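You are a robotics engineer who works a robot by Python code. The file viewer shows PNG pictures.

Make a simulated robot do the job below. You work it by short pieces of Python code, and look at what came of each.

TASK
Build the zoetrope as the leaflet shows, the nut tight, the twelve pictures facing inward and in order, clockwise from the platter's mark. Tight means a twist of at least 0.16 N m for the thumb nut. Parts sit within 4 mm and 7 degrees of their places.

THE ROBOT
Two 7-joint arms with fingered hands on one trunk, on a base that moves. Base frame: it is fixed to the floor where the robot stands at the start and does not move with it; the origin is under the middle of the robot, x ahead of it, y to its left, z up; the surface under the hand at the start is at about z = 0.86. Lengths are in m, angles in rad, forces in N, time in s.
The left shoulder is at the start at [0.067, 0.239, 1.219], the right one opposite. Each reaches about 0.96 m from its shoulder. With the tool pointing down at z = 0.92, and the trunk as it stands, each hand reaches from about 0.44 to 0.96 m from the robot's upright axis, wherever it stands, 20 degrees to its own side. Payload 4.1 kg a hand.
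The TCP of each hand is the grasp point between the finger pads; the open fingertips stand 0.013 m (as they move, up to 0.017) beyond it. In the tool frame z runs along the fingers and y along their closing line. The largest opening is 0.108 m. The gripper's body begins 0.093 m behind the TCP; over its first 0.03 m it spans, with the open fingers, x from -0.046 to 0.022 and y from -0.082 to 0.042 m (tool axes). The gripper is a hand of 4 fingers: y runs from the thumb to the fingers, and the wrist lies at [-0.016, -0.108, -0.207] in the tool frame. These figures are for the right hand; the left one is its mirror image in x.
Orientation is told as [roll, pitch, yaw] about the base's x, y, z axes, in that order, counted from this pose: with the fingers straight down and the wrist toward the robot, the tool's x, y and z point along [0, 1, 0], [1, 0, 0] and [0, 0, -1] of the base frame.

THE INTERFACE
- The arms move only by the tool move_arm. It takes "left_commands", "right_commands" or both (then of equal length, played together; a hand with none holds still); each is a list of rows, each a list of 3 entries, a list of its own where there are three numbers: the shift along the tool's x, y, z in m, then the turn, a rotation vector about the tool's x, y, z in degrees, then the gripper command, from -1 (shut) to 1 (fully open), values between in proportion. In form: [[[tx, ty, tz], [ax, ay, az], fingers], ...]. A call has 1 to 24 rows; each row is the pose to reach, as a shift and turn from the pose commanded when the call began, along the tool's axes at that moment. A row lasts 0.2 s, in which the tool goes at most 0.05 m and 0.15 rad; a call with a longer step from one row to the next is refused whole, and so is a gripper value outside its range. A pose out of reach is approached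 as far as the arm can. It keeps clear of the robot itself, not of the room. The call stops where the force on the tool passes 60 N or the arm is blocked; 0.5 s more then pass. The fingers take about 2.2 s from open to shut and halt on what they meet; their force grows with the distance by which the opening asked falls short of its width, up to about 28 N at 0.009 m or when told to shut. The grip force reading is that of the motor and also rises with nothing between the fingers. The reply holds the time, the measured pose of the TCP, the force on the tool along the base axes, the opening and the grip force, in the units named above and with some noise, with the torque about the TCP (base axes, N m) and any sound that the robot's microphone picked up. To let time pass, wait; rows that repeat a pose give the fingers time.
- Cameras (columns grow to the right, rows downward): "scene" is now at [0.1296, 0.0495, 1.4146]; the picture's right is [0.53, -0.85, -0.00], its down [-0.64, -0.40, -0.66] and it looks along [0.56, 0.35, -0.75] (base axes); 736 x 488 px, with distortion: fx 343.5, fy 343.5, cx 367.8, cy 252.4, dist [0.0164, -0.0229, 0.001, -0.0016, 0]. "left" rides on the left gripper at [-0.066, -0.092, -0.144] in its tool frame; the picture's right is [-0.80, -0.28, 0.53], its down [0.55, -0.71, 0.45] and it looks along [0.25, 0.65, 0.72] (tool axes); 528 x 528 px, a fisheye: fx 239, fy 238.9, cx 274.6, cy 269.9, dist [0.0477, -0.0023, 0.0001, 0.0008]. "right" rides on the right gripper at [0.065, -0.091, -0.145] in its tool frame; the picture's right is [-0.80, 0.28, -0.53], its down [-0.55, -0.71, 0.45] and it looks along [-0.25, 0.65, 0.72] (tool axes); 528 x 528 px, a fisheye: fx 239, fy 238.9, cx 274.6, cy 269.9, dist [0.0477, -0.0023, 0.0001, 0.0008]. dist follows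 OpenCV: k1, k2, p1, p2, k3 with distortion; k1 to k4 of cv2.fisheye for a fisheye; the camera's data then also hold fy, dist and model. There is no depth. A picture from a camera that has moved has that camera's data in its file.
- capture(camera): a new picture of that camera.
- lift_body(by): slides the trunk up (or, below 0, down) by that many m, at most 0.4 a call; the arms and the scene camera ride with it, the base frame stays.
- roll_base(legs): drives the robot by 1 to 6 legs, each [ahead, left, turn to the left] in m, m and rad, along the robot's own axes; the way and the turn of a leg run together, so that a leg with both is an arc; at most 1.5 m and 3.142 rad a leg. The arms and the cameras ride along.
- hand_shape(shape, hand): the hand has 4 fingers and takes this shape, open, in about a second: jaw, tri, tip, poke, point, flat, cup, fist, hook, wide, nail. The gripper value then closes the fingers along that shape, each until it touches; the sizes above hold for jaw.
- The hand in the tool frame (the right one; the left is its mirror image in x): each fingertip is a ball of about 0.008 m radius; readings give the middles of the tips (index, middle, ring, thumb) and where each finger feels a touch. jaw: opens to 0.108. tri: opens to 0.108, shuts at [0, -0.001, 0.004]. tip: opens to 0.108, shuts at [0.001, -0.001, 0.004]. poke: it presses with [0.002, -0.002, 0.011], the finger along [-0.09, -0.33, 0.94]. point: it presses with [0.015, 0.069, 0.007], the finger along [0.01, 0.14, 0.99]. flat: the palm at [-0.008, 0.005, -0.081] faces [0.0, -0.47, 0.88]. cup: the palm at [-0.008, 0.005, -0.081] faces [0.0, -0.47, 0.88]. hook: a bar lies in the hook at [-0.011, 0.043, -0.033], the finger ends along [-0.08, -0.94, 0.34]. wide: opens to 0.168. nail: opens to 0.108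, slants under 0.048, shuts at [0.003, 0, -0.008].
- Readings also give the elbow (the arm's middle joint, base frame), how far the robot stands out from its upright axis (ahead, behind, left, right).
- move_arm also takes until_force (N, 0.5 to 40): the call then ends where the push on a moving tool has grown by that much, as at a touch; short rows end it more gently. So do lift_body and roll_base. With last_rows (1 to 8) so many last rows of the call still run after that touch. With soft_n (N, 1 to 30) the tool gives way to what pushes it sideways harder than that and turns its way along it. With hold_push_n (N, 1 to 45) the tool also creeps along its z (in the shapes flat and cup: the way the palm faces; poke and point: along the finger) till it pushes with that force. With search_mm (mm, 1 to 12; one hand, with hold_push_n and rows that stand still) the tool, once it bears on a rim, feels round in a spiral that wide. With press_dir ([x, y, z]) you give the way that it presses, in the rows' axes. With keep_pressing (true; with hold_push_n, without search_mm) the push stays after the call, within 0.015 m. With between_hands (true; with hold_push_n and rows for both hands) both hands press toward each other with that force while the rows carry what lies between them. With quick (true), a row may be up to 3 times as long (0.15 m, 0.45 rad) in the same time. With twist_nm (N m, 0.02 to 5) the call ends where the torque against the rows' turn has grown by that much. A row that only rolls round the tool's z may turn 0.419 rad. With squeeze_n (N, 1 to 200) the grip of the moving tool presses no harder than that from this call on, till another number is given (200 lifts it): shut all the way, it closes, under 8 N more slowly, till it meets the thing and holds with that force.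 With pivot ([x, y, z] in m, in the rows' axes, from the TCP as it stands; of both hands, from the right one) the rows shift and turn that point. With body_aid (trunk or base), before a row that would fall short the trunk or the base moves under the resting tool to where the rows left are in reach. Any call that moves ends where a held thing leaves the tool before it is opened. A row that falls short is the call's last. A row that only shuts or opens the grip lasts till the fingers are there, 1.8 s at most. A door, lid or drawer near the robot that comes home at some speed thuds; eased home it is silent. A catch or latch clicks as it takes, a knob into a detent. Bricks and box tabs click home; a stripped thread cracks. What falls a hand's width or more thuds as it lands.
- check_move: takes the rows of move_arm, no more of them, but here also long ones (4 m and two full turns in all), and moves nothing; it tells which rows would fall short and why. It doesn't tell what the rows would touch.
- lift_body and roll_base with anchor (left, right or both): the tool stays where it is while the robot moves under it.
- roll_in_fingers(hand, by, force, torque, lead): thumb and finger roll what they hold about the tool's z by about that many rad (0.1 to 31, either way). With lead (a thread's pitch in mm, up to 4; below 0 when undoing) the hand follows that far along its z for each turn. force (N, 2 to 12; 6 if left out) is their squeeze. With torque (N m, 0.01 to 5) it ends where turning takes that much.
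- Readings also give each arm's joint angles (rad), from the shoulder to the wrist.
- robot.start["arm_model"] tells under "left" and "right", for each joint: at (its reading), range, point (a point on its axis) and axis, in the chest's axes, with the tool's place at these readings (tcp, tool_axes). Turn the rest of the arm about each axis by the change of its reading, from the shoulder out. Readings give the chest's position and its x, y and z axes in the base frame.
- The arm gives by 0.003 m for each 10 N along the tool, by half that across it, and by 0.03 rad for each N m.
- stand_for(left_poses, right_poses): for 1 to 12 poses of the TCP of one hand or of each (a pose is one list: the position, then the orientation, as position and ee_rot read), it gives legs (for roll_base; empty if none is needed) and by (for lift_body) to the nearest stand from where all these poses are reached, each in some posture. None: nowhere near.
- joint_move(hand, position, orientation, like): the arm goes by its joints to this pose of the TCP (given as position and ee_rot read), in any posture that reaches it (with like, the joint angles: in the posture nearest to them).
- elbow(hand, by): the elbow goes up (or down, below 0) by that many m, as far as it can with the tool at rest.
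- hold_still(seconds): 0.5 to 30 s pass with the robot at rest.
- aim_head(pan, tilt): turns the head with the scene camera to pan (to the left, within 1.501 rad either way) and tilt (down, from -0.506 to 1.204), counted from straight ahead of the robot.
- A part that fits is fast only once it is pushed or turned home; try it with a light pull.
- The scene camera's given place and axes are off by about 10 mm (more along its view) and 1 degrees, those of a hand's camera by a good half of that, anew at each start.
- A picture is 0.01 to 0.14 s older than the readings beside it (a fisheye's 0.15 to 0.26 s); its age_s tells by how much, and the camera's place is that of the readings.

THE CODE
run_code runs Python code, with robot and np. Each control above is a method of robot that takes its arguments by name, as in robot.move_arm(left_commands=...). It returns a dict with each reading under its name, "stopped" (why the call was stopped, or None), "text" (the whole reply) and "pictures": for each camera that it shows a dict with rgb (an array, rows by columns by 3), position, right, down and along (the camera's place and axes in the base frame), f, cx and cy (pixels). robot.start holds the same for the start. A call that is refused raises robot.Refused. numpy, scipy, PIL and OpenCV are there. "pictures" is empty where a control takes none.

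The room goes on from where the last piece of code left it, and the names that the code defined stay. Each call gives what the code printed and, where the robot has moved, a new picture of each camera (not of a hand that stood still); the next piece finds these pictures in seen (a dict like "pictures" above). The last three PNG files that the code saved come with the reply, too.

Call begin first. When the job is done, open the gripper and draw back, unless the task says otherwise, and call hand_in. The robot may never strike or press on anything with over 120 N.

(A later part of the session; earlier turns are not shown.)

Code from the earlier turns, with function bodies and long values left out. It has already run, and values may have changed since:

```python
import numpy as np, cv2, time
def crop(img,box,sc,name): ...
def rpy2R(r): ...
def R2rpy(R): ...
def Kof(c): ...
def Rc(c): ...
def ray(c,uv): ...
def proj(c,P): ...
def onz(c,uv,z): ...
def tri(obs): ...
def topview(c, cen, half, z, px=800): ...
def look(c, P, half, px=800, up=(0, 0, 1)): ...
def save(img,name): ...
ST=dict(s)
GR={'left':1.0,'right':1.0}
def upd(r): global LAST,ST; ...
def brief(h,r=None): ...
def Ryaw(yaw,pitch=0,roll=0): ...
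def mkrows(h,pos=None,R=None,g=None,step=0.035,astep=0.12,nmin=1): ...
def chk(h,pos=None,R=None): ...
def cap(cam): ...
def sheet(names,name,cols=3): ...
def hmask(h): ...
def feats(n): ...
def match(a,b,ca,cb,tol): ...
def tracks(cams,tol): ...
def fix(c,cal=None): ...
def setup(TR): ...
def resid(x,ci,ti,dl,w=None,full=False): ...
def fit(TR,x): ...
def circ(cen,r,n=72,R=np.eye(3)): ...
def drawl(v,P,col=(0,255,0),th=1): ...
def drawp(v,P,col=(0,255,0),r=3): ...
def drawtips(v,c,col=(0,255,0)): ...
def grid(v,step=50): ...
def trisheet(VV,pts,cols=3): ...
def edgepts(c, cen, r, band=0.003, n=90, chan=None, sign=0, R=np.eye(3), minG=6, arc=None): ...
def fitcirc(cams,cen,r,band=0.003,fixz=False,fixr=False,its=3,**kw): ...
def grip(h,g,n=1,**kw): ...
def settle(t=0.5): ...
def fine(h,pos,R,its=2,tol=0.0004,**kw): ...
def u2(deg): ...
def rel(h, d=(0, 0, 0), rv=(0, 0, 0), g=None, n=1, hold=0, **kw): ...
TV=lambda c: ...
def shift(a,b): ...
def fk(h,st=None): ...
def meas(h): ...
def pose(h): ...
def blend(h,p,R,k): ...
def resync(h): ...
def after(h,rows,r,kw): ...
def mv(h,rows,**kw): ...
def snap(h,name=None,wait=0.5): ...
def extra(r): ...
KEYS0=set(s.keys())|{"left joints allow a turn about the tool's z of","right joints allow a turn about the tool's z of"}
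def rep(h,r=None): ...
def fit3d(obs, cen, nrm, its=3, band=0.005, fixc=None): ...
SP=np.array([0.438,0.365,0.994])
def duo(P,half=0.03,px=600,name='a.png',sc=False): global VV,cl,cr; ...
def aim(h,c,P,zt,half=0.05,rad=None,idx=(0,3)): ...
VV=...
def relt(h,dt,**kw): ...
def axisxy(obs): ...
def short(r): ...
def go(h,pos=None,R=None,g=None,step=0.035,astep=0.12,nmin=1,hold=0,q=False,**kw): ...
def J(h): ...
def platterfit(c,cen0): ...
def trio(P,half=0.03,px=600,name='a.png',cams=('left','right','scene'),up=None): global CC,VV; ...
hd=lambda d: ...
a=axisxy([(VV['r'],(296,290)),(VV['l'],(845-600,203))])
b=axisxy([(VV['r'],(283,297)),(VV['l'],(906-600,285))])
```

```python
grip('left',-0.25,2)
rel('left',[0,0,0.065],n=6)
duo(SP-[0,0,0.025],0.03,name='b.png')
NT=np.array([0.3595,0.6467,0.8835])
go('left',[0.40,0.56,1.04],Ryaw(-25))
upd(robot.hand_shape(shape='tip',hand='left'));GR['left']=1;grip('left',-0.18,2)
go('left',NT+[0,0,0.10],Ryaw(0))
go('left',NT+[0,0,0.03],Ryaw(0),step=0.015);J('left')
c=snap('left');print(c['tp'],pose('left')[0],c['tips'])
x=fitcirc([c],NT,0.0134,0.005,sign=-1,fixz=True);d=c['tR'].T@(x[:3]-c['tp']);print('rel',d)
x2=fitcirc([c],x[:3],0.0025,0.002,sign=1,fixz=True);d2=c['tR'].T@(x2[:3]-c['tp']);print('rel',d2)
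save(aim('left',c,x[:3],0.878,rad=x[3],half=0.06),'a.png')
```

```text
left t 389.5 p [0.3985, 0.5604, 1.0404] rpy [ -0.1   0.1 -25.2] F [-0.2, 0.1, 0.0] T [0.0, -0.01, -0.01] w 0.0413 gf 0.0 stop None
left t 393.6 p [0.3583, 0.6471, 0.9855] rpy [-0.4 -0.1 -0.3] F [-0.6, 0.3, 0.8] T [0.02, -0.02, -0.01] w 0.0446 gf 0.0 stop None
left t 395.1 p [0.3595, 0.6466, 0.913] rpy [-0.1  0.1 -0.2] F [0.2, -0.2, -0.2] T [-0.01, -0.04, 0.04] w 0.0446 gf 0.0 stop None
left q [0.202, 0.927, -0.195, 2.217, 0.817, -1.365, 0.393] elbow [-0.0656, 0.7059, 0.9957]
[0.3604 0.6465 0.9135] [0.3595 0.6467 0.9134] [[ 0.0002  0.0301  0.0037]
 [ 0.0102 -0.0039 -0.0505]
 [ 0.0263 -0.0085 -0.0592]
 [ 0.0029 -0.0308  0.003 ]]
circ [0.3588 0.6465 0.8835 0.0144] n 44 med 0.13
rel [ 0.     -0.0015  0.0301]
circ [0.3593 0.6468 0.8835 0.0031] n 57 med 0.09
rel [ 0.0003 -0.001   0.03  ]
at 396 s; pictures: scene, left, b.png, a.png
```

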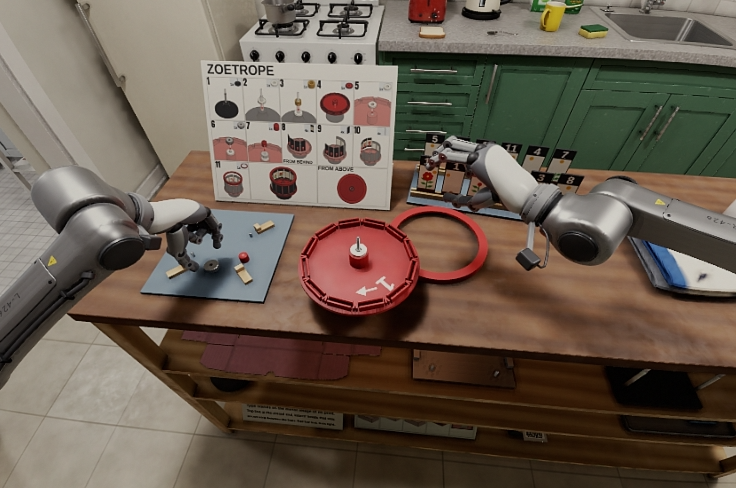

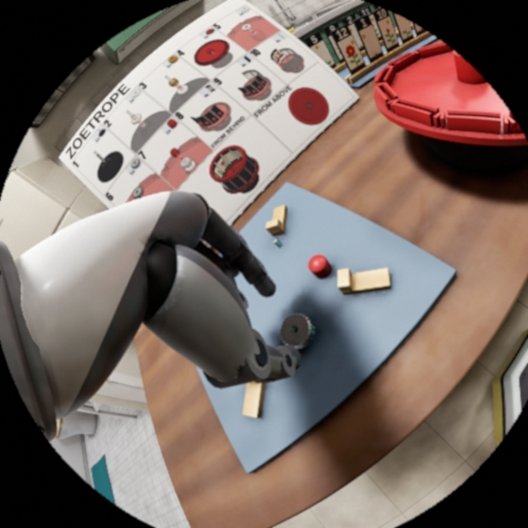

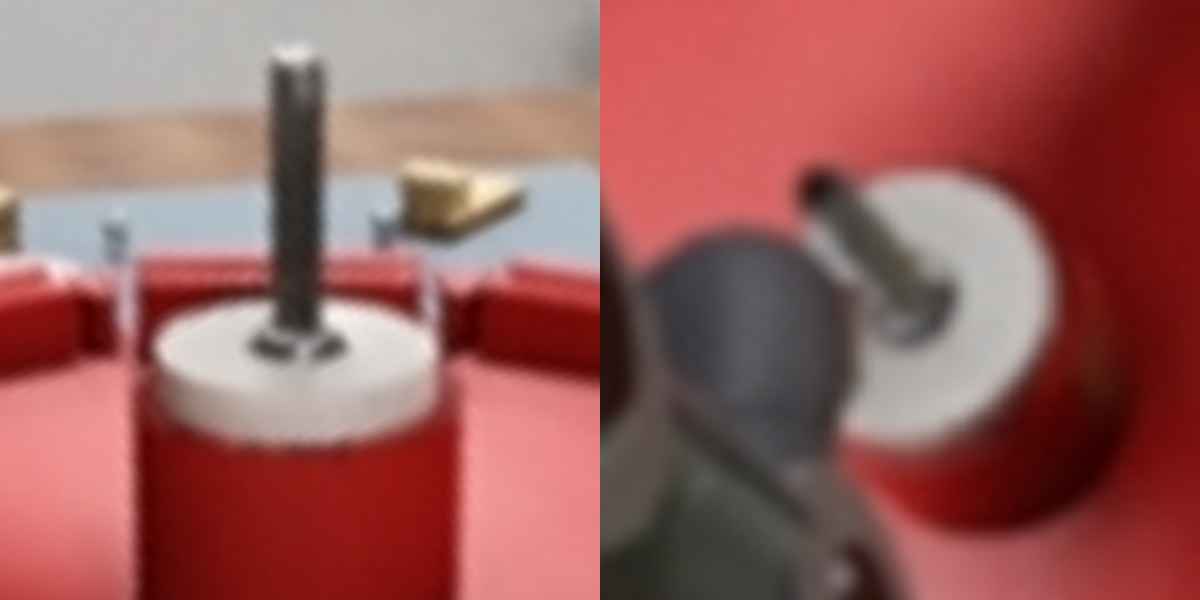

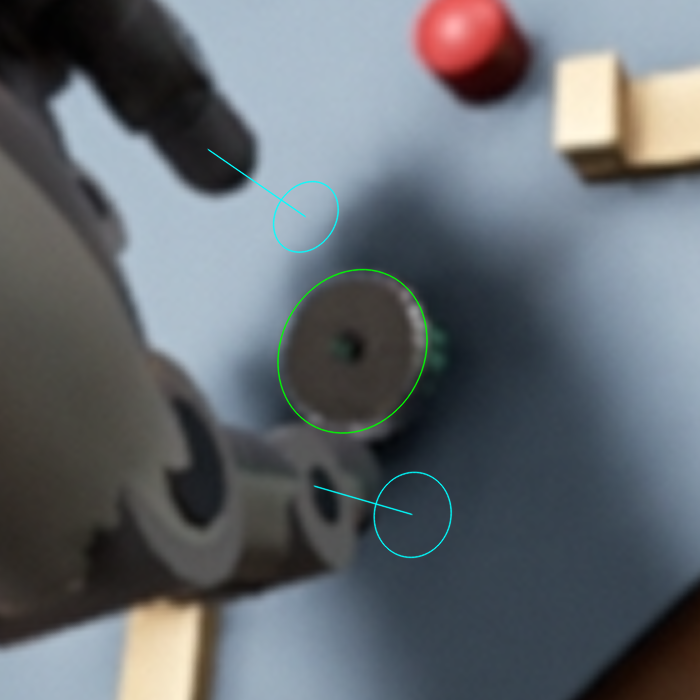

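```python
p,R=pose('left');go('left',[p[0],p[1],0.8825],step=0.006,until_force=4)
grip('left',-1,3,squeeze_n=10);rep('left')
rel('left',[0,0,0.03],n=6,hold=1);rep('left')
c=snap('left');im=look(c,c['tp'],0.035,600,up=-c['down'])['rgb']
cs=snap('scene',wait=0);sheet([im,look(cs,c['tp'],0.05,600)['rgb']],'a.png',2)
```

```text
left t 397.2 p [0.36, 0.6468, 0.8826] rpy [ 0.1  0.2 -0.2] F [0.5, -0.6, 0.0] T [0.03, 0.02, 0.0] w 0.0446 gf 0.0 stop None
left t 399.3 p [0.3591, 0.6464, 0.8833] rpy [ 0.1  0.1 -0.2] F [1.3, -0.2, 0.0] T [0.03, -0.07, 0.01] w 0.022 gf 9.9 stop None
   left_mean force : [0.58, -0.1, 0.05]
   left_touch : [[-0.0005, 0.0126, 0.0042], None, None, [0.0014, -0.015, 0.0027]]
   tips [[-0.0002, 0.0174, 0.0034], [0.0091, -0.0032, -0.0591], [0.0267, -0.0058, -0.0693], [0.0009, -0.0211, 0.0034]]
left t 401.2 p [0.3596, 0.6464, 0.913] rpy [ 0.1  0.1 -0.2] F [-0.7, 0.8, -0.5] T [0.0, 0.02, 0.03] w 0.022 gf 10.1 stop None
   left_touch : [[0.0006, 0.0119, 0.0045], None, None, [0.0014, -0.0156, 0.003]]
   tips [[-0.0002, 0.0174, 0.0034], [0.0081, -0.0017, -0.0633], [0.0265, -0.0036, -0.0712], [0.0009, -0.0211, 0.0034]]
at 402 s; pictures: scene, left, a.png
```

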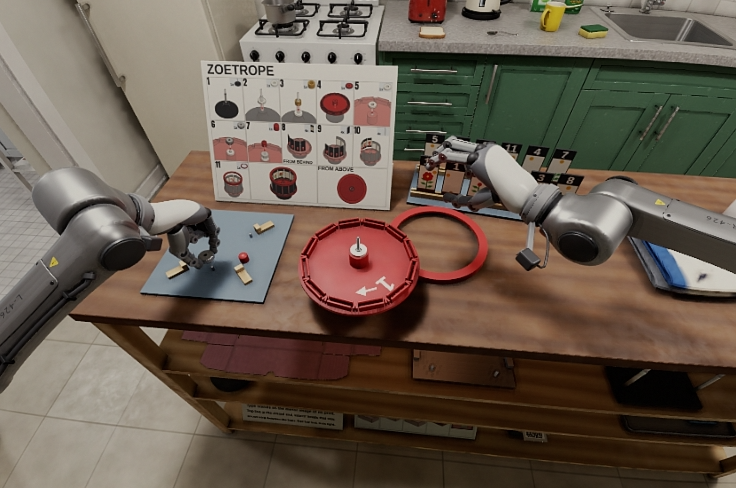

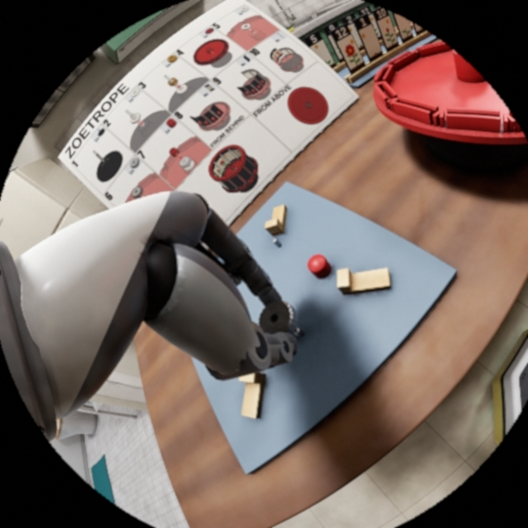

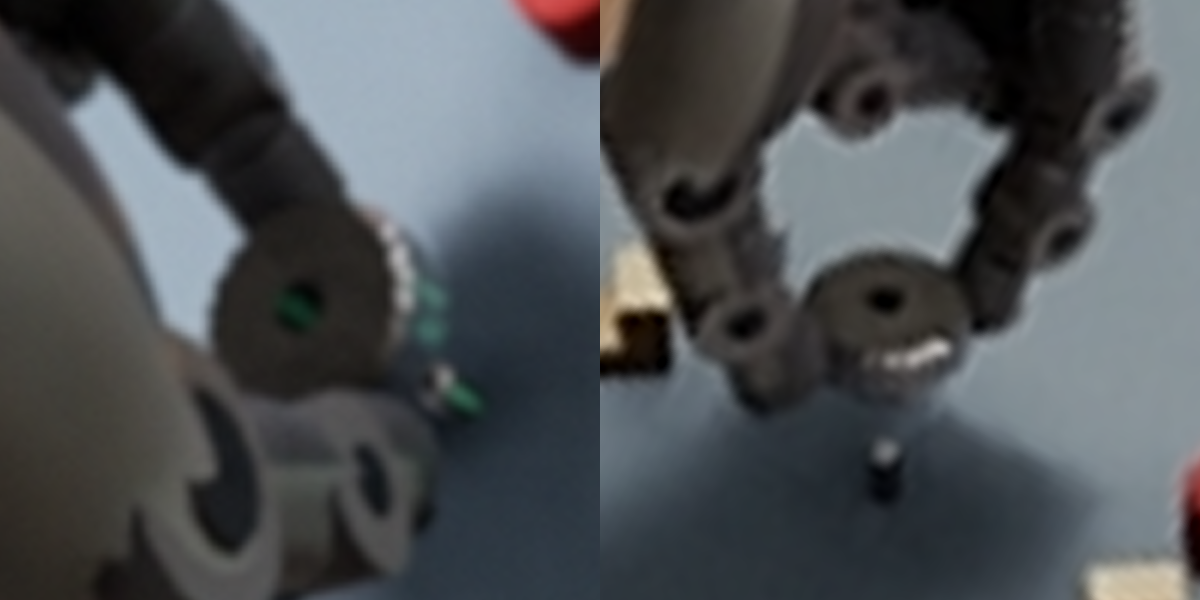

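```python
go('left',[0.37,0.62,1.035],Ryaw(0),step=0.02)
go('left',[0.4380,0.366,1.035],Ryaw(0),step=0.025)
go('left',[0.4380,0.366,1.017],Ryaw(0),step=0.008);rep('left');J('left')
duo(SP+[0,0,0.006],0.03)
```

```text
left t 403.6 p [0.3715, 0.6198, 1.0352] rpy [ 0.1  0.1 -0.2] F [0.0, 0.1, 0.2] T [-0.01, -0.01, 0.01] w 0.0214 gf 9.9 stop None
left t 406.4 p [0.4399, 0.3646, 1.0353] rpy [ 0.1 -0.2 -0.2] F [0.1, 0.8, 0.1] T [0.0, 0.0, 0.03] w 0.0213 gf 9.7 stop None
left t 408.3 p [0.4377, 0.3664, 1.0178] rpy [ 0.  -0.3 -0.2] F [-0.1, 0.1, 0.0] T [0.04, 0.04, 0.01] w 0.0213 gf 10.3 stop None
left t 408.3 p [0.4377, 0.3664, 1.0178] rpy [ 0.  -0.3 -0.2] F [-0.1, 0.1, 0.0] T [0.04, 0.04, 0.01] w 0.0213 gf 10.3 stop None
   left_touch : [[0.0012, 0.012, 0.0037], None, None, [0.0016, -0.0151, 0.003]]
   tips [[-0.0001, 0.0169, 0.0033], [0.0091, -0.0032, -0.064], [0.0265, -0.0036, -0.0712], [0.0009, -0.0211, 0.0034]]
left q [0.916, 0.667, -0.859, 2.365, 0.679, -1.777, 1.157] elbow [0.1873, 0.647, 1.0624]
at 409 s; pictures: scene, left, a.png
```

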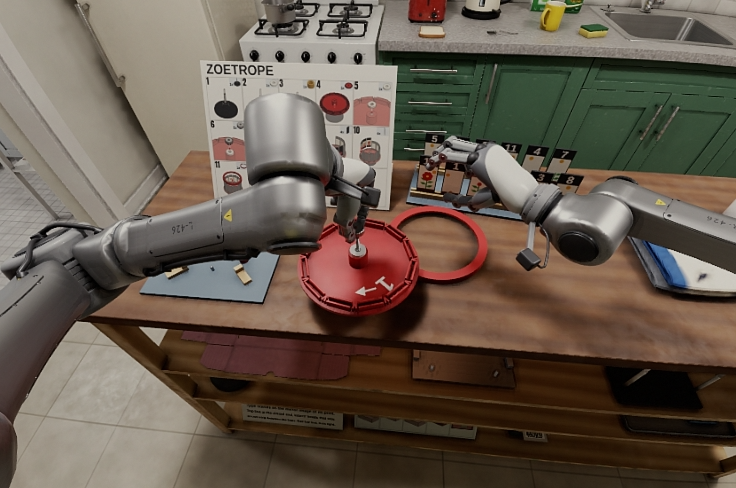

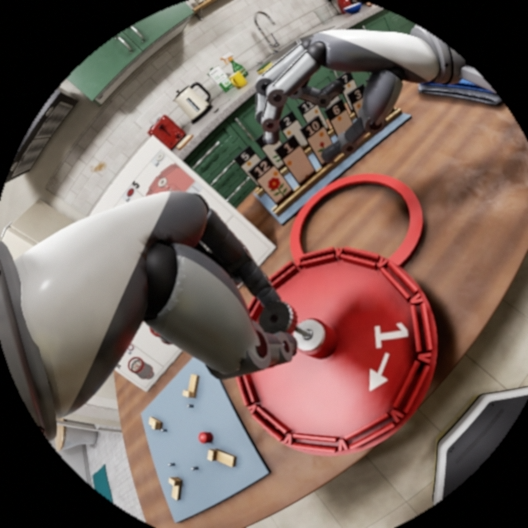

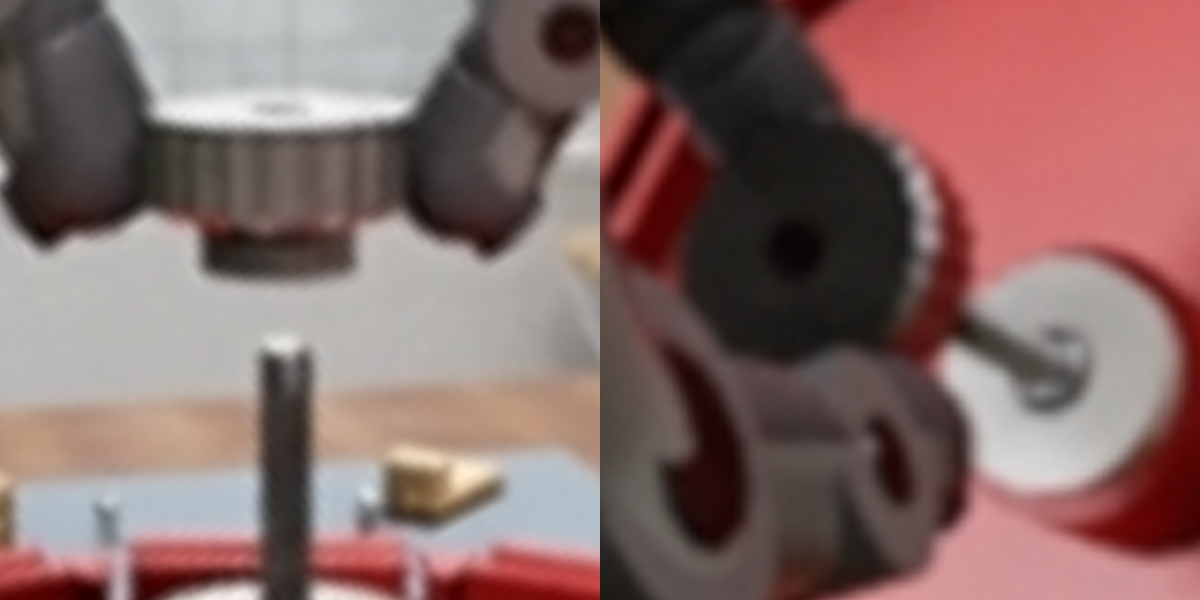

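```python
a=axisxy([(VV['r'],(287,350)),(VV['l'],(1053-600,368))]);b=axisxy([(VV['r'],(278,200)),(VV['l'],(796-600,248))]);print(a,b,a-b)
trisheet(VV,[(279,108),(796,248)],2)
rel('left',[*(a-b),-0.006],n=3);brief('left')
duo(SP+[0,0,0.003],0.025)
```

```text
[0.4369 0.3622] [0.4359 0.3642] [ 0.001  -0.0019]
[0.4365 0.3648 1.0196] [[5.0, -3.6], [4.3, 5.1]]
left t 409.9 p [0.4387, 0.3645, 1.0123] rpy [ 0.  -0.3 -0.2] F [0.1, 0.4, 0.3] T [-0.03, -0.01, 0.01] w 0.0213 gf 10.5 stop None
at 410 s; pictures: scene, left, a.png
```

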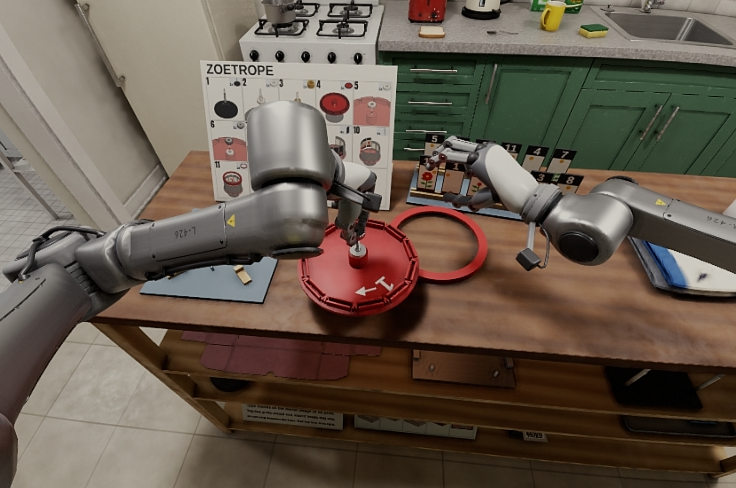

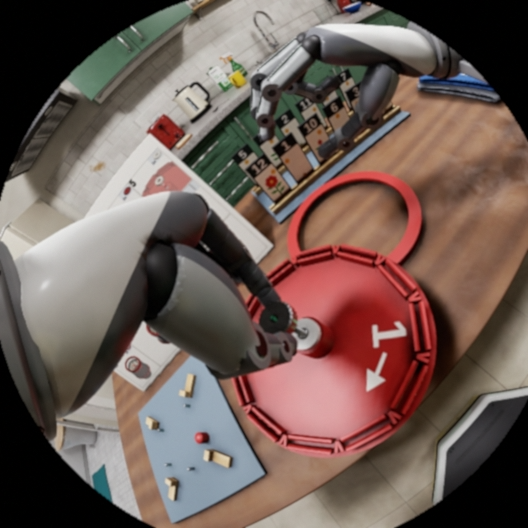

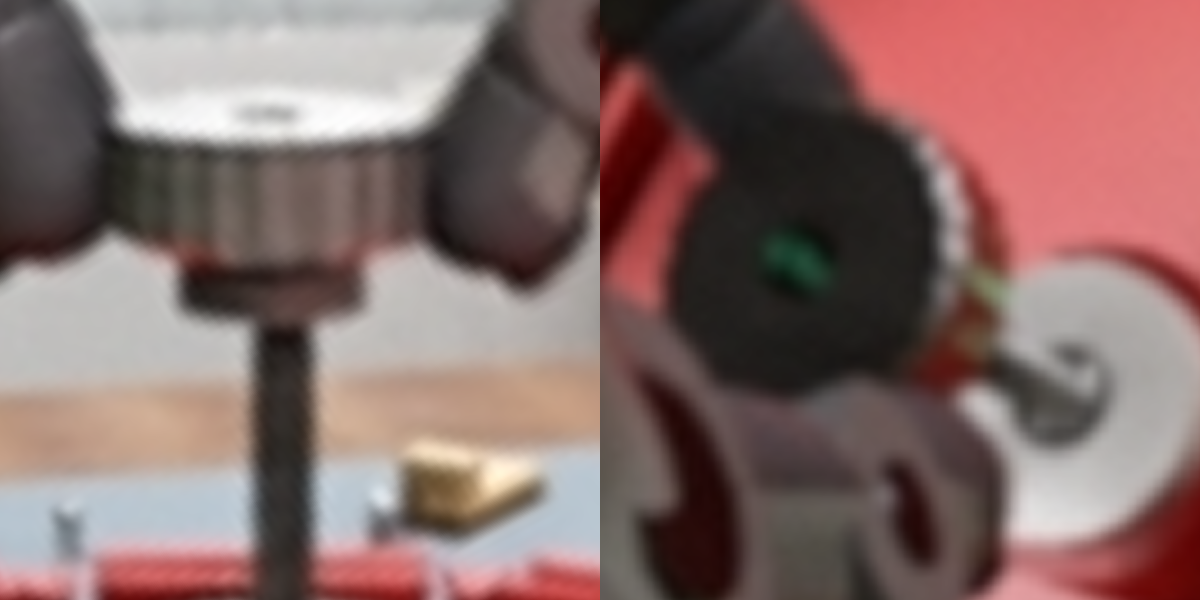

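```python
a=axisxy([(VV['r'],(284,350)),(VV['l'],(1062-600,393))]);b=axisxy([(VV['r'],(271,250)),(VV['l'],(799-600,259))]);print(a,b,a-b)
rel('left',[*(a-b),0],n=2);brief('left')
duo(SP+[0,0,0.003],0.025)
```

```text
[0.4367 0.3644] [0.4357 0.3647] [ 0.0011 -0.0003]
left t 411.3 p [0.439, 0.3633, 1.01] rpy [ 0.  -0.3 -0.2] F [1.1, 0.5, -0.8] T [-0.01, 0.0, -0.02] w 0.021 gf 9.9 stop None
at 412 s; pictures: scene, a.png
```

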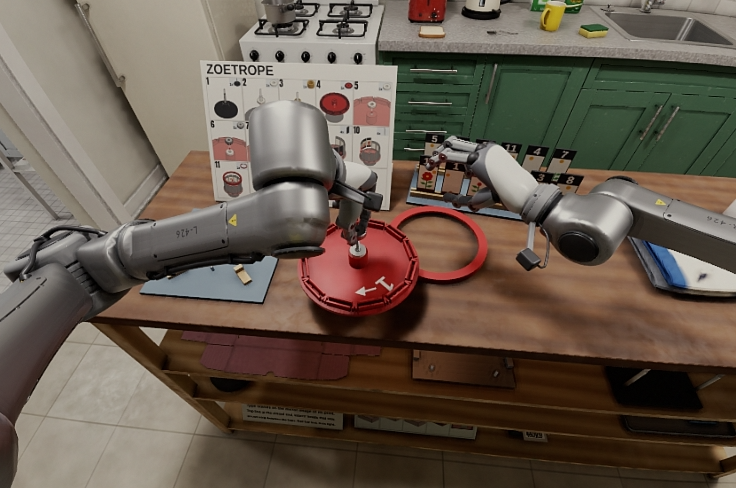

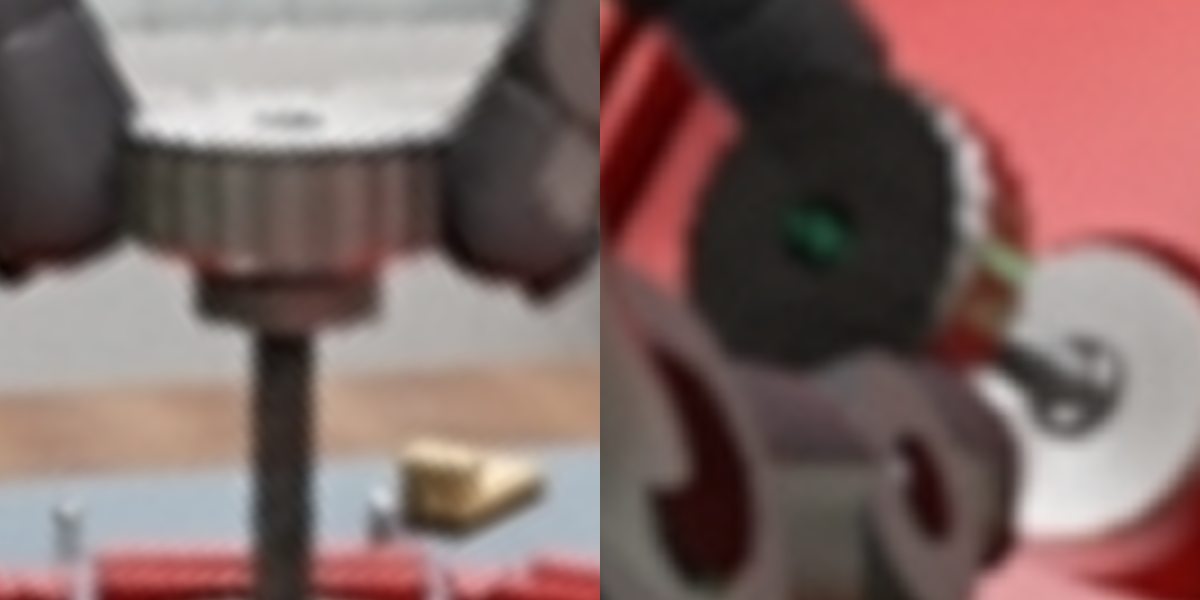

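```python
a=axisxy([(VV['r'],(284,350)),(VV['l'],(1074-600,385))]);b=axisxy([(VV['r'],(288,250)),(VV['l'],(820-600,231))]);print(a,b,a-b)
rel('left',[*(a-b),0],n=1)
r=rel('left',[0,0,-0.020],n=14,until_force=3);rep('left')
duo(SP+[0,0,-0.003],0.025)
```

```text
[0.4368 0.3633] [0.4372 0.3623] [-0.0004  0.001 ]
left t 415.6 p [0.4409, 0.3651, 0.9929] rpy [ 0.  -0.3 -0.2] F [-0.9, -1.2, -0.9] T [-0.03, -0.04, 0.03] w 0.0209 gf 9.9 stop stopped in row 13 (left hand): the force on the tool changed by as much as was asked; the commanded pose now lies on the row's line, as far along as the tool got
   left_touch : [[-0.0015, 0.0126, 0.0047], None, None, [0.0004, -0.015, 0.003]]
   stopped in row 13 (left hand) : the force on the tool changed by as much as was asked; the commanded pose now lies on the row's line, as far along as the tool got
   tips [[-0.0015, 0.0167, 0.0056], [0.0091, -0.0032, -0.064], [0.0265, -0.0036, -0.0712], [0.0009, -0.0211, 0.0034]]
at 416 s; pictures: scene, left, a.png
```

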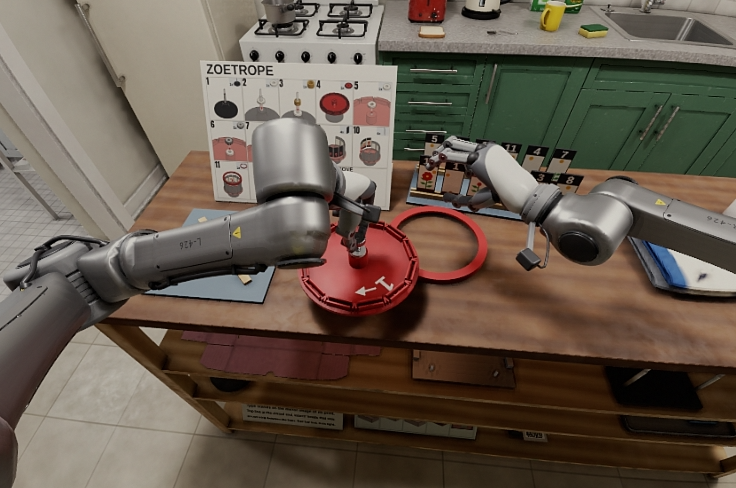

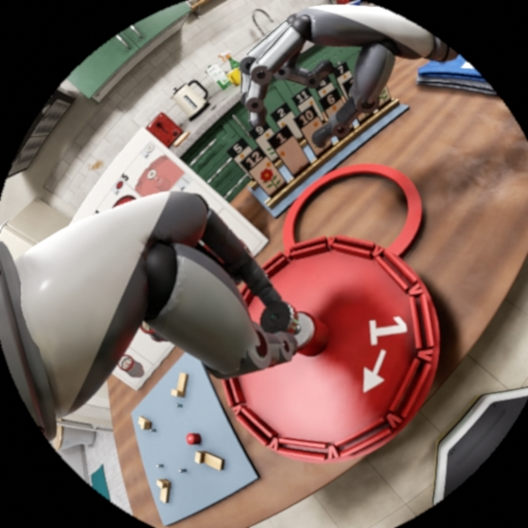

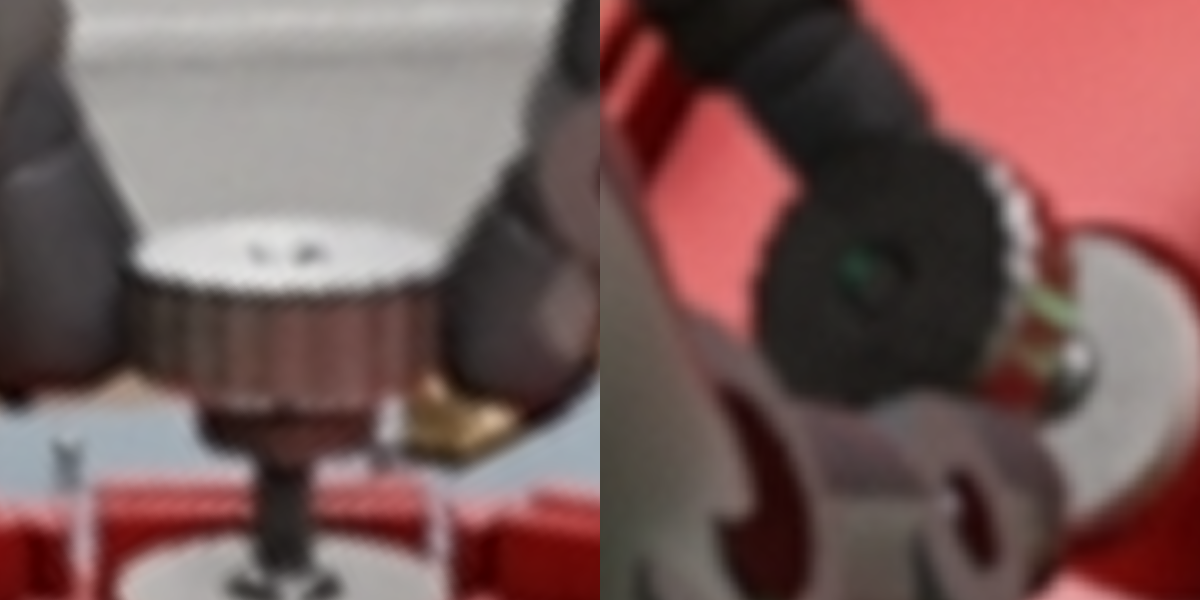

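```python
r=grip('left',-1,10,hold_push_n=3);rep('left')
duo(SP+[0,0,-0.012],0.025)
```

```text
left t 418.6 p [0.4395, 0.3651, 0.9867] rpy [ 0.  -0.3 -0.1] F [-2.5, -0.8, 3.0] T [0.0, 0.02, 0.01] w 0.021 gf 9.6 stop None
   left_mean force : [-1.25, -1.39, 0.65]
   left_touch : [[-0.0007, 0.0117, 0.0041], None, None, [0.0015, -0.0151, 0.0027]]
   tips [[-0.0018, 0.0168, 0.0039], [0.0091, -0.0032, -0.064], [0.0265, -0.0036, -0.0712], [0.0009, -0.0211, 0.0034]]
at 419 s; pictures: scene, left, a.png
```

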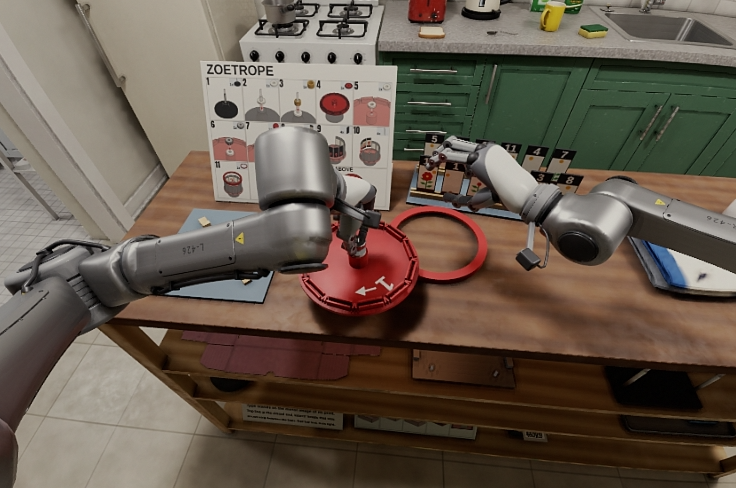

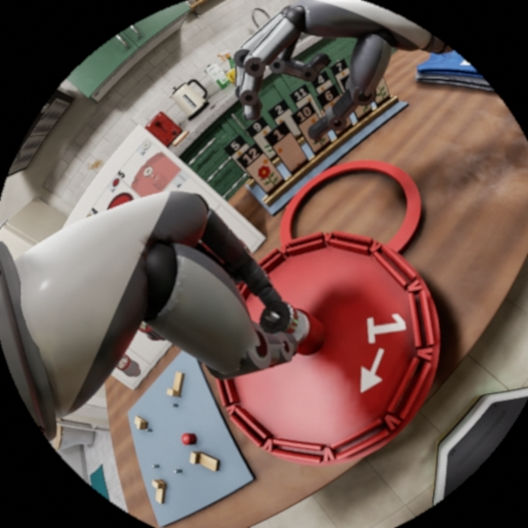

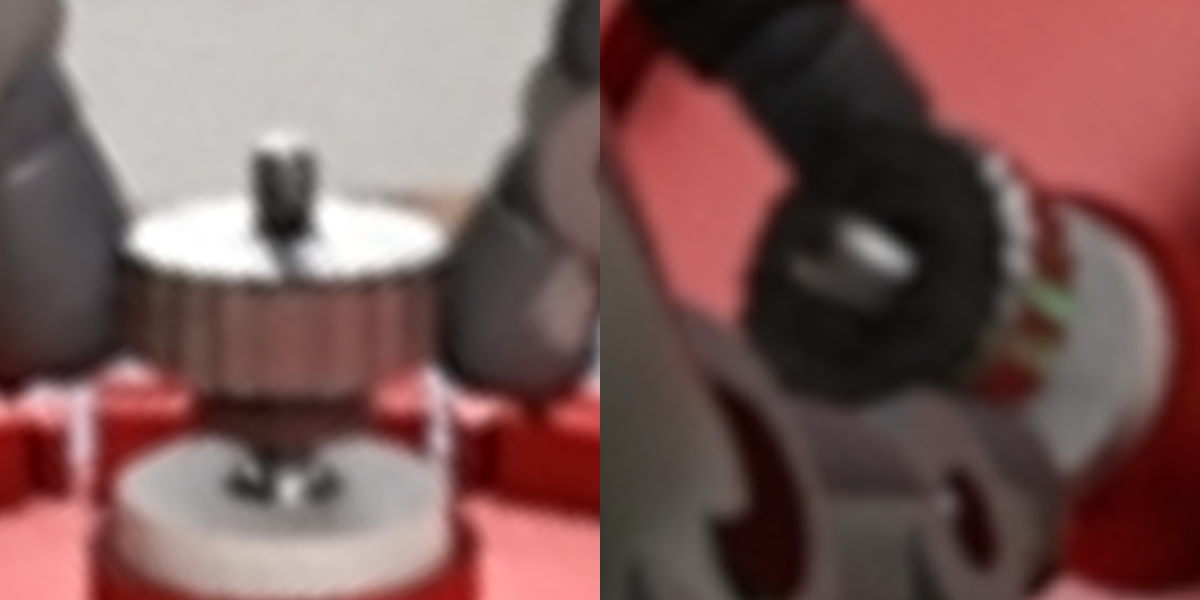

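```python
rel('left',[-0.0005,-0.0003,0]);settle(1);rep('left')
im0=VV['r']['rgb'];PN=SP+[0,0,-0.012]
r=upd(robot.roll_in_fingers(hand='left',by=6.28,force=6,torque=0.08,lead=0.8));resync('left');rep('left');print(r['text'][-600:])
duo(PN,0.025);sheet([im0,VV['r']['rgb'],VV['l']['rgb']],'a.png',3)
```

```text
left t 420.8 p [0.4392, 0.3653, 0.9866] rpy [-0.1 -0.5 -0.1] F [0.7, -1.9, 3.0] T [-0.05, 0.05, 0.03] w 0.021 gf 9.9 stop None
   left_mean force : [-0.76, -2.15, 3.36]
   left_touch : [[-0.001, 0.0118, 0.0051], None, None, [0.0008, -0.0148, 0.003]]
   tips [[-0.0013, 0.0168, 0.0051], [0.0091, -0.0032, -0.064], [0.0265, -0.0036, -0.0712], [0.0009, -0.0211, 0.0034]]
left t 440.3 p [0.4377, 0.3634, 0.9858] rpy [  -0.4   -0.1 -179.7] F [0.1, -0.5, 0.2] T [-0.03, 0.05, -0.03] w 0.0309 gf 0.0 stop None
   left_mean force : [0.23, 0.54, -0.13]
   fingers rolled : 6.283
   strokes : 3
   tips [[-0.0004, 0.0218, 0.0037], [0.0088, -0.0038, -0.0529], [0.0269, -0.0071, -0.0602], [0.0017, -0.0228, 0.0024]]
pper_force: 0.0
right_shape: tri
right_fingertips: [[0.0098, 0.0319, 0.0042], [-0.0096, 0.0318, 0.0035], [-0.0271, -0.0071, -0.06], [-0.003, -0.0321, 0.0032]]
right_joint angles: [0.878, 1.093, -1.068, 1.791, -1.953, -0.199, -3.028]
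right_elbow: [0.4051, -0.2657, 1.1351]
trunk travel left (down, up): [-0.725, 0.215]
robot x, y, heading: [-0.0602, 0.1392, 0.315]
stands out: [0.692, 0.289, 0.376, 0.605]
chest position: [-0.0544, 0.1405, 1.2185]
chest axes: [[0.9518, 0.3066, -0.0046], [-0.3066, 0.9518, 0.0011], [0.0047, 0.0004, 1.0]]
head pan, tilt: [0.099, 0.852]
fingers rolled: 6.283
strokes: 3
at 441 s; pictures: scene, left, a.png
```

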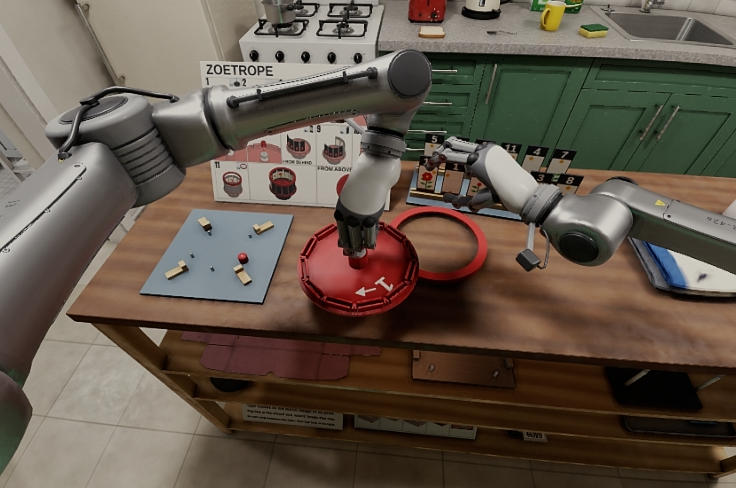

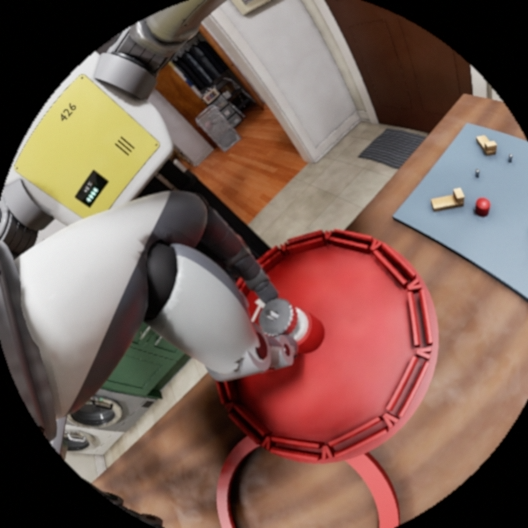

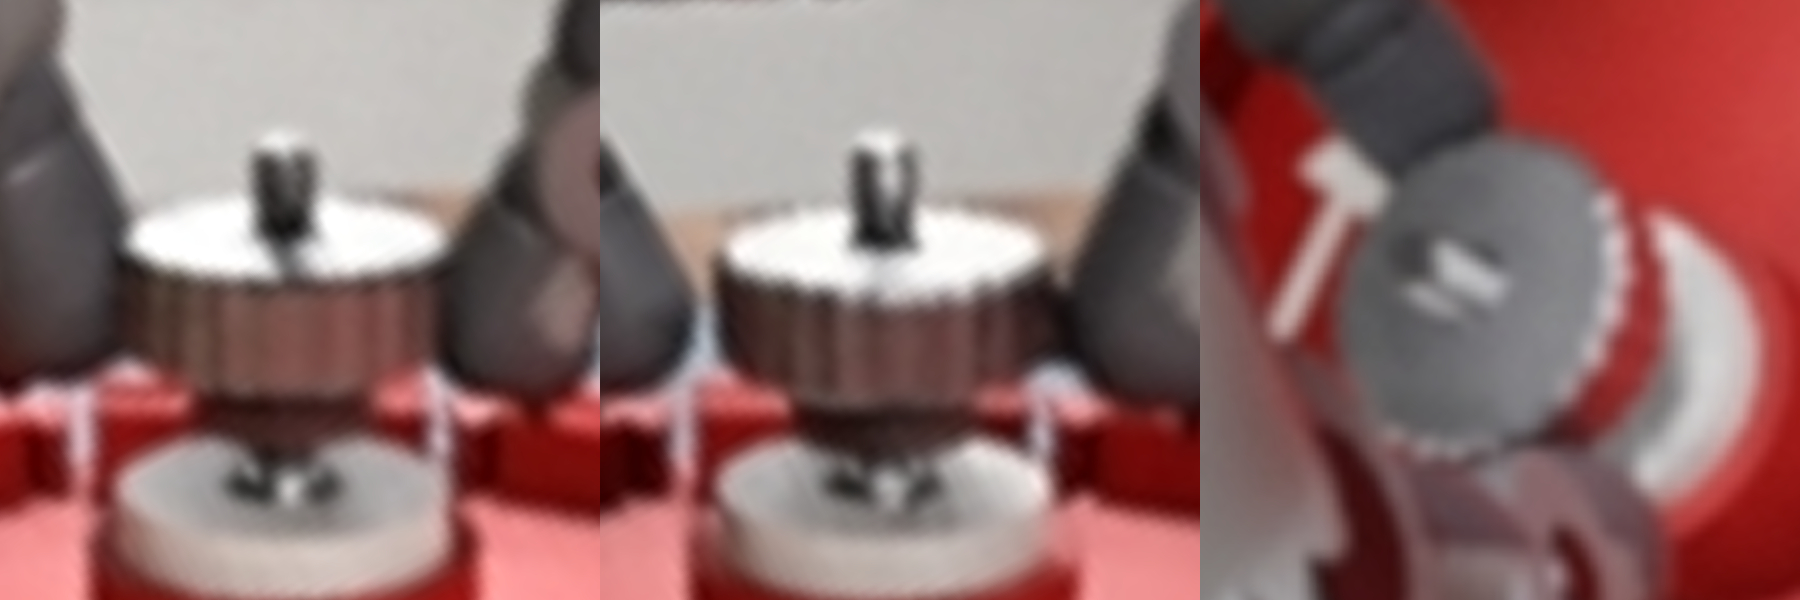

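```python
J('left');print(ST['stands out'])
im0=VV['r']['rgb']
r=upd(robot.roll_in_fingers(hand='left',by=18.8,force=6,torque=0.08,lead=0.9));resync('left');rep('left');J('left')
duo(PN,0.025);sheet([im0,VV['r']['rgb'],VV['l']['rgb']],'a.png',3)
```

```text
left q [1.372, 0.531, -1.115, 1.597, 2.042, -2.004, -1.974] elbow [0.2853, 0.5776, 1.1956]
[0.692, 0.289, 0.376, 0.605]
left t 502.3 p [0.4389, 0.3648, 0.9828] rpy [  1.1  -0.5 130.9] F [0.1, 0.0, 0.2] T [-0.02, -0.01, 0.0] w 0.0313 gf 0.1 stop None
   left_mean force : [0.13, -0.13, -0.04]
   fingers rolled : 16.581
   strokes : 6
   tips [[0.0008, 0.0232, 0.004], [0.0088, -0.0047, -0.0524], [0.0271, -0.0074, -0.0601], [0.0018, -0.0233, 0.0029]]
left q [1.564, 0.503, -1.426, 1.759, 1.864, -2.009, -2.717] elbow [0.3022, 0.5485, 1.2612]
at 503 s; pictures: scene, left, a.png
```

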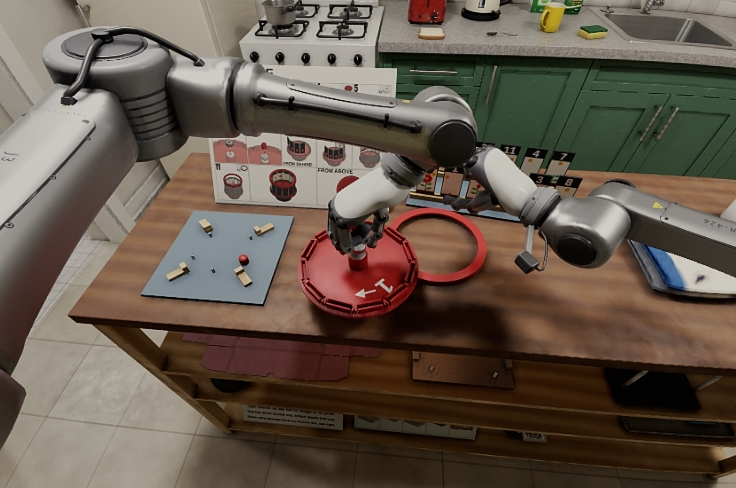

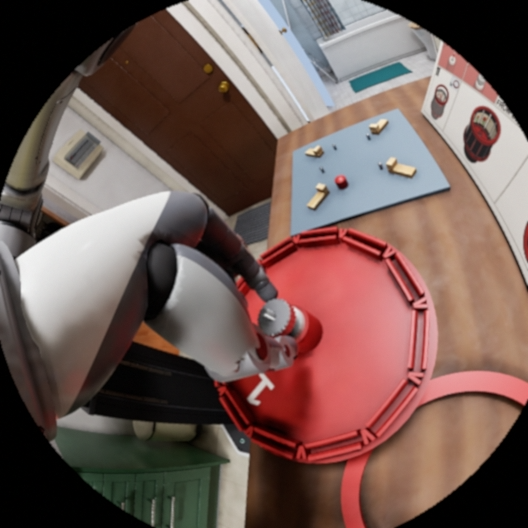

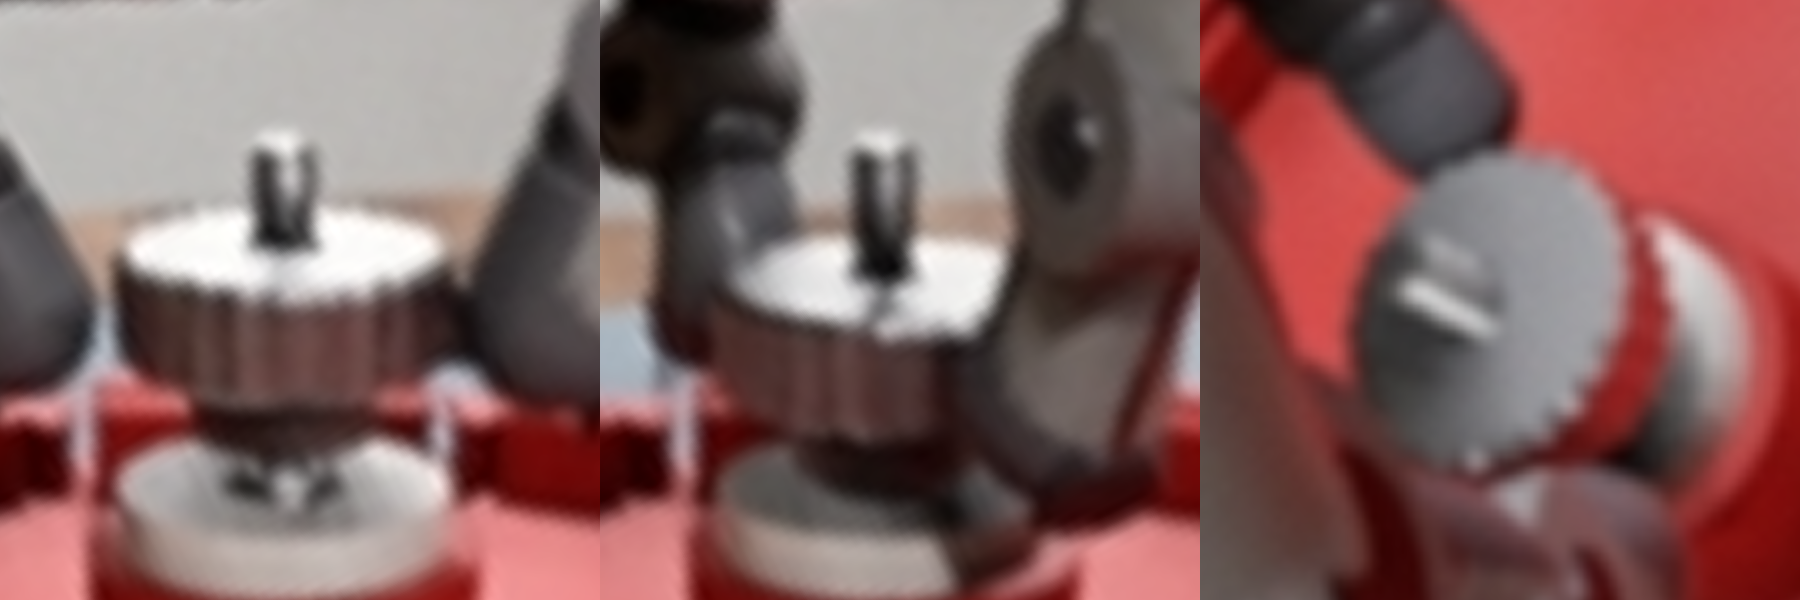

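```python
print([k for k in LAST.keys() if k not in KEYS0]);print(r['text'][-200:])
grip('left',-0.2,2)
p,R=pose('left');NA=np.array([0.4383,0.3645,0])
for y in [180,230,280,330,370]:
    go('left',[NA[0],NA[1],0.984],Ryaw(y),astep=0.12,q=True)
brief('left');J('left')
duo(PN,0.025);sheet([VV['r']['rgb'],VV['l']['rgb']],'a.png',2)
```

```text
['left_mean force', 'right_mean force']
05]
chest position: [-0.0541, 0.1407, 1.2242]
chest axes: [[0.9518, 0.3066, -0.0045], [-0.3066, 0.9518, 0.0013], [0.0047, 0.0002, 1.0]]
head pan, tilt: [0.099, 0.852]
fingers rolled: 16.581
strokes: 6
!! off by [ 0.0004 -0.0018 -0.0001] [ -0.4  -0.2 -37. ]
Traceback (most recent call last):
  File "code79", line 6, in <module>
    go('left',[NA[0],NA[1],0.984],Ryaw(y),astep=0.12,q=True)
    ~~^^^^^^^^^^^^^^^^^^^^^^^^^^^^^^^^^^^^^^^^^^^^^^^^^^^^^^
  File "code54", line 11, in go
    if short(r): raise RuntimeError(str(short(r)))
                 ^^^^^^^^^^^^^^^^^^^^^^^^^^^^^^^^^
RuntimeError: ['row 1 (row 1: joint 3, 5 at its end (1 is at the shoulder); short by 0.001 m and 0.07 rad)']
at 512 s; pictures: scene, left
```

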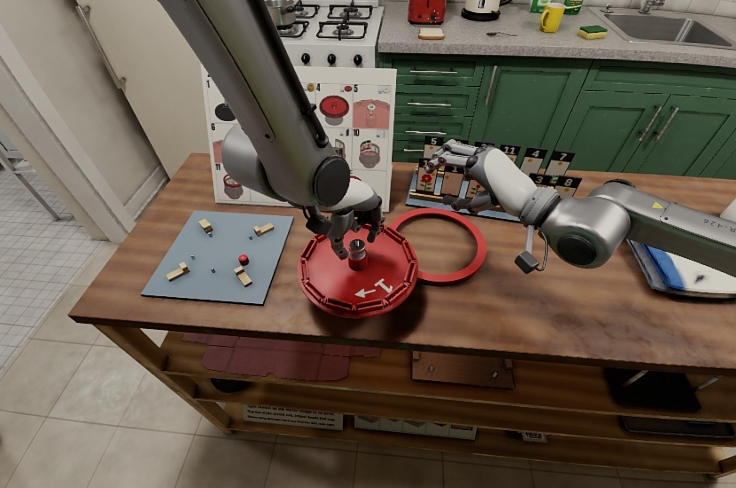

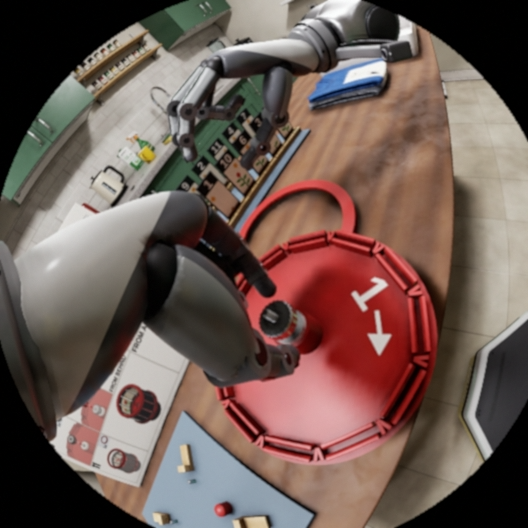

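```python
J('left');brief('left')
rel('left',[0,0,0.06],n=4);J('left')
for i in range(2):
    r=upd(robot.elbow(hand='left',by=-0.2));J('left');brief('left')
```

```text
left q [2.365, 0.44, -2.555, 2.203, 2.88, 0.403, -0.244] elbow [0.2327, 0.4336, 1.513]
left t 512.5 p [0.4387, 0.3627, 0.9839] rpy [ -0.3  -0.2 -27. ] F [0.9, -0.8, 0.0] T [0.0, 0.01, 0.04] w 0.0407 gf 0.2 stop None
left q [2.501, 0.51, -2.557, 2.224, 2.822, 0.276, -0.161] elbow [0.1875, 0.4323, 1.5549]
left q [2.499, 0.511, -2.557, 2.224, 2.822, 0.274, -0.161] elbow [0.1875, 0.4323, 1.5549]
left t 514.1 p [0.4383, 0.3626, 1.0443] rpy [ -0.3  -0.2 -27. ] F [0.4, 0.7, 0.0] T [0.0, 0.0, 0.0] w 0.0407 gf 0.1 stop None
left q [2.499, 0.511, -2.557, 2.224, 2.822, 0.274, -0.161] elbow [0.1875, 0.4323, 1.5549]
left t 514.6 p [0.4388, 0.3633, 1.0443] rpy [ -0.3  -0.2 -27. ] F [0.1, 0.3, -0.8] T [0.0, -0.01, -0.04] w 0.0407 gf 0.1 stop None
at 515 s; pictures: scene, left
```

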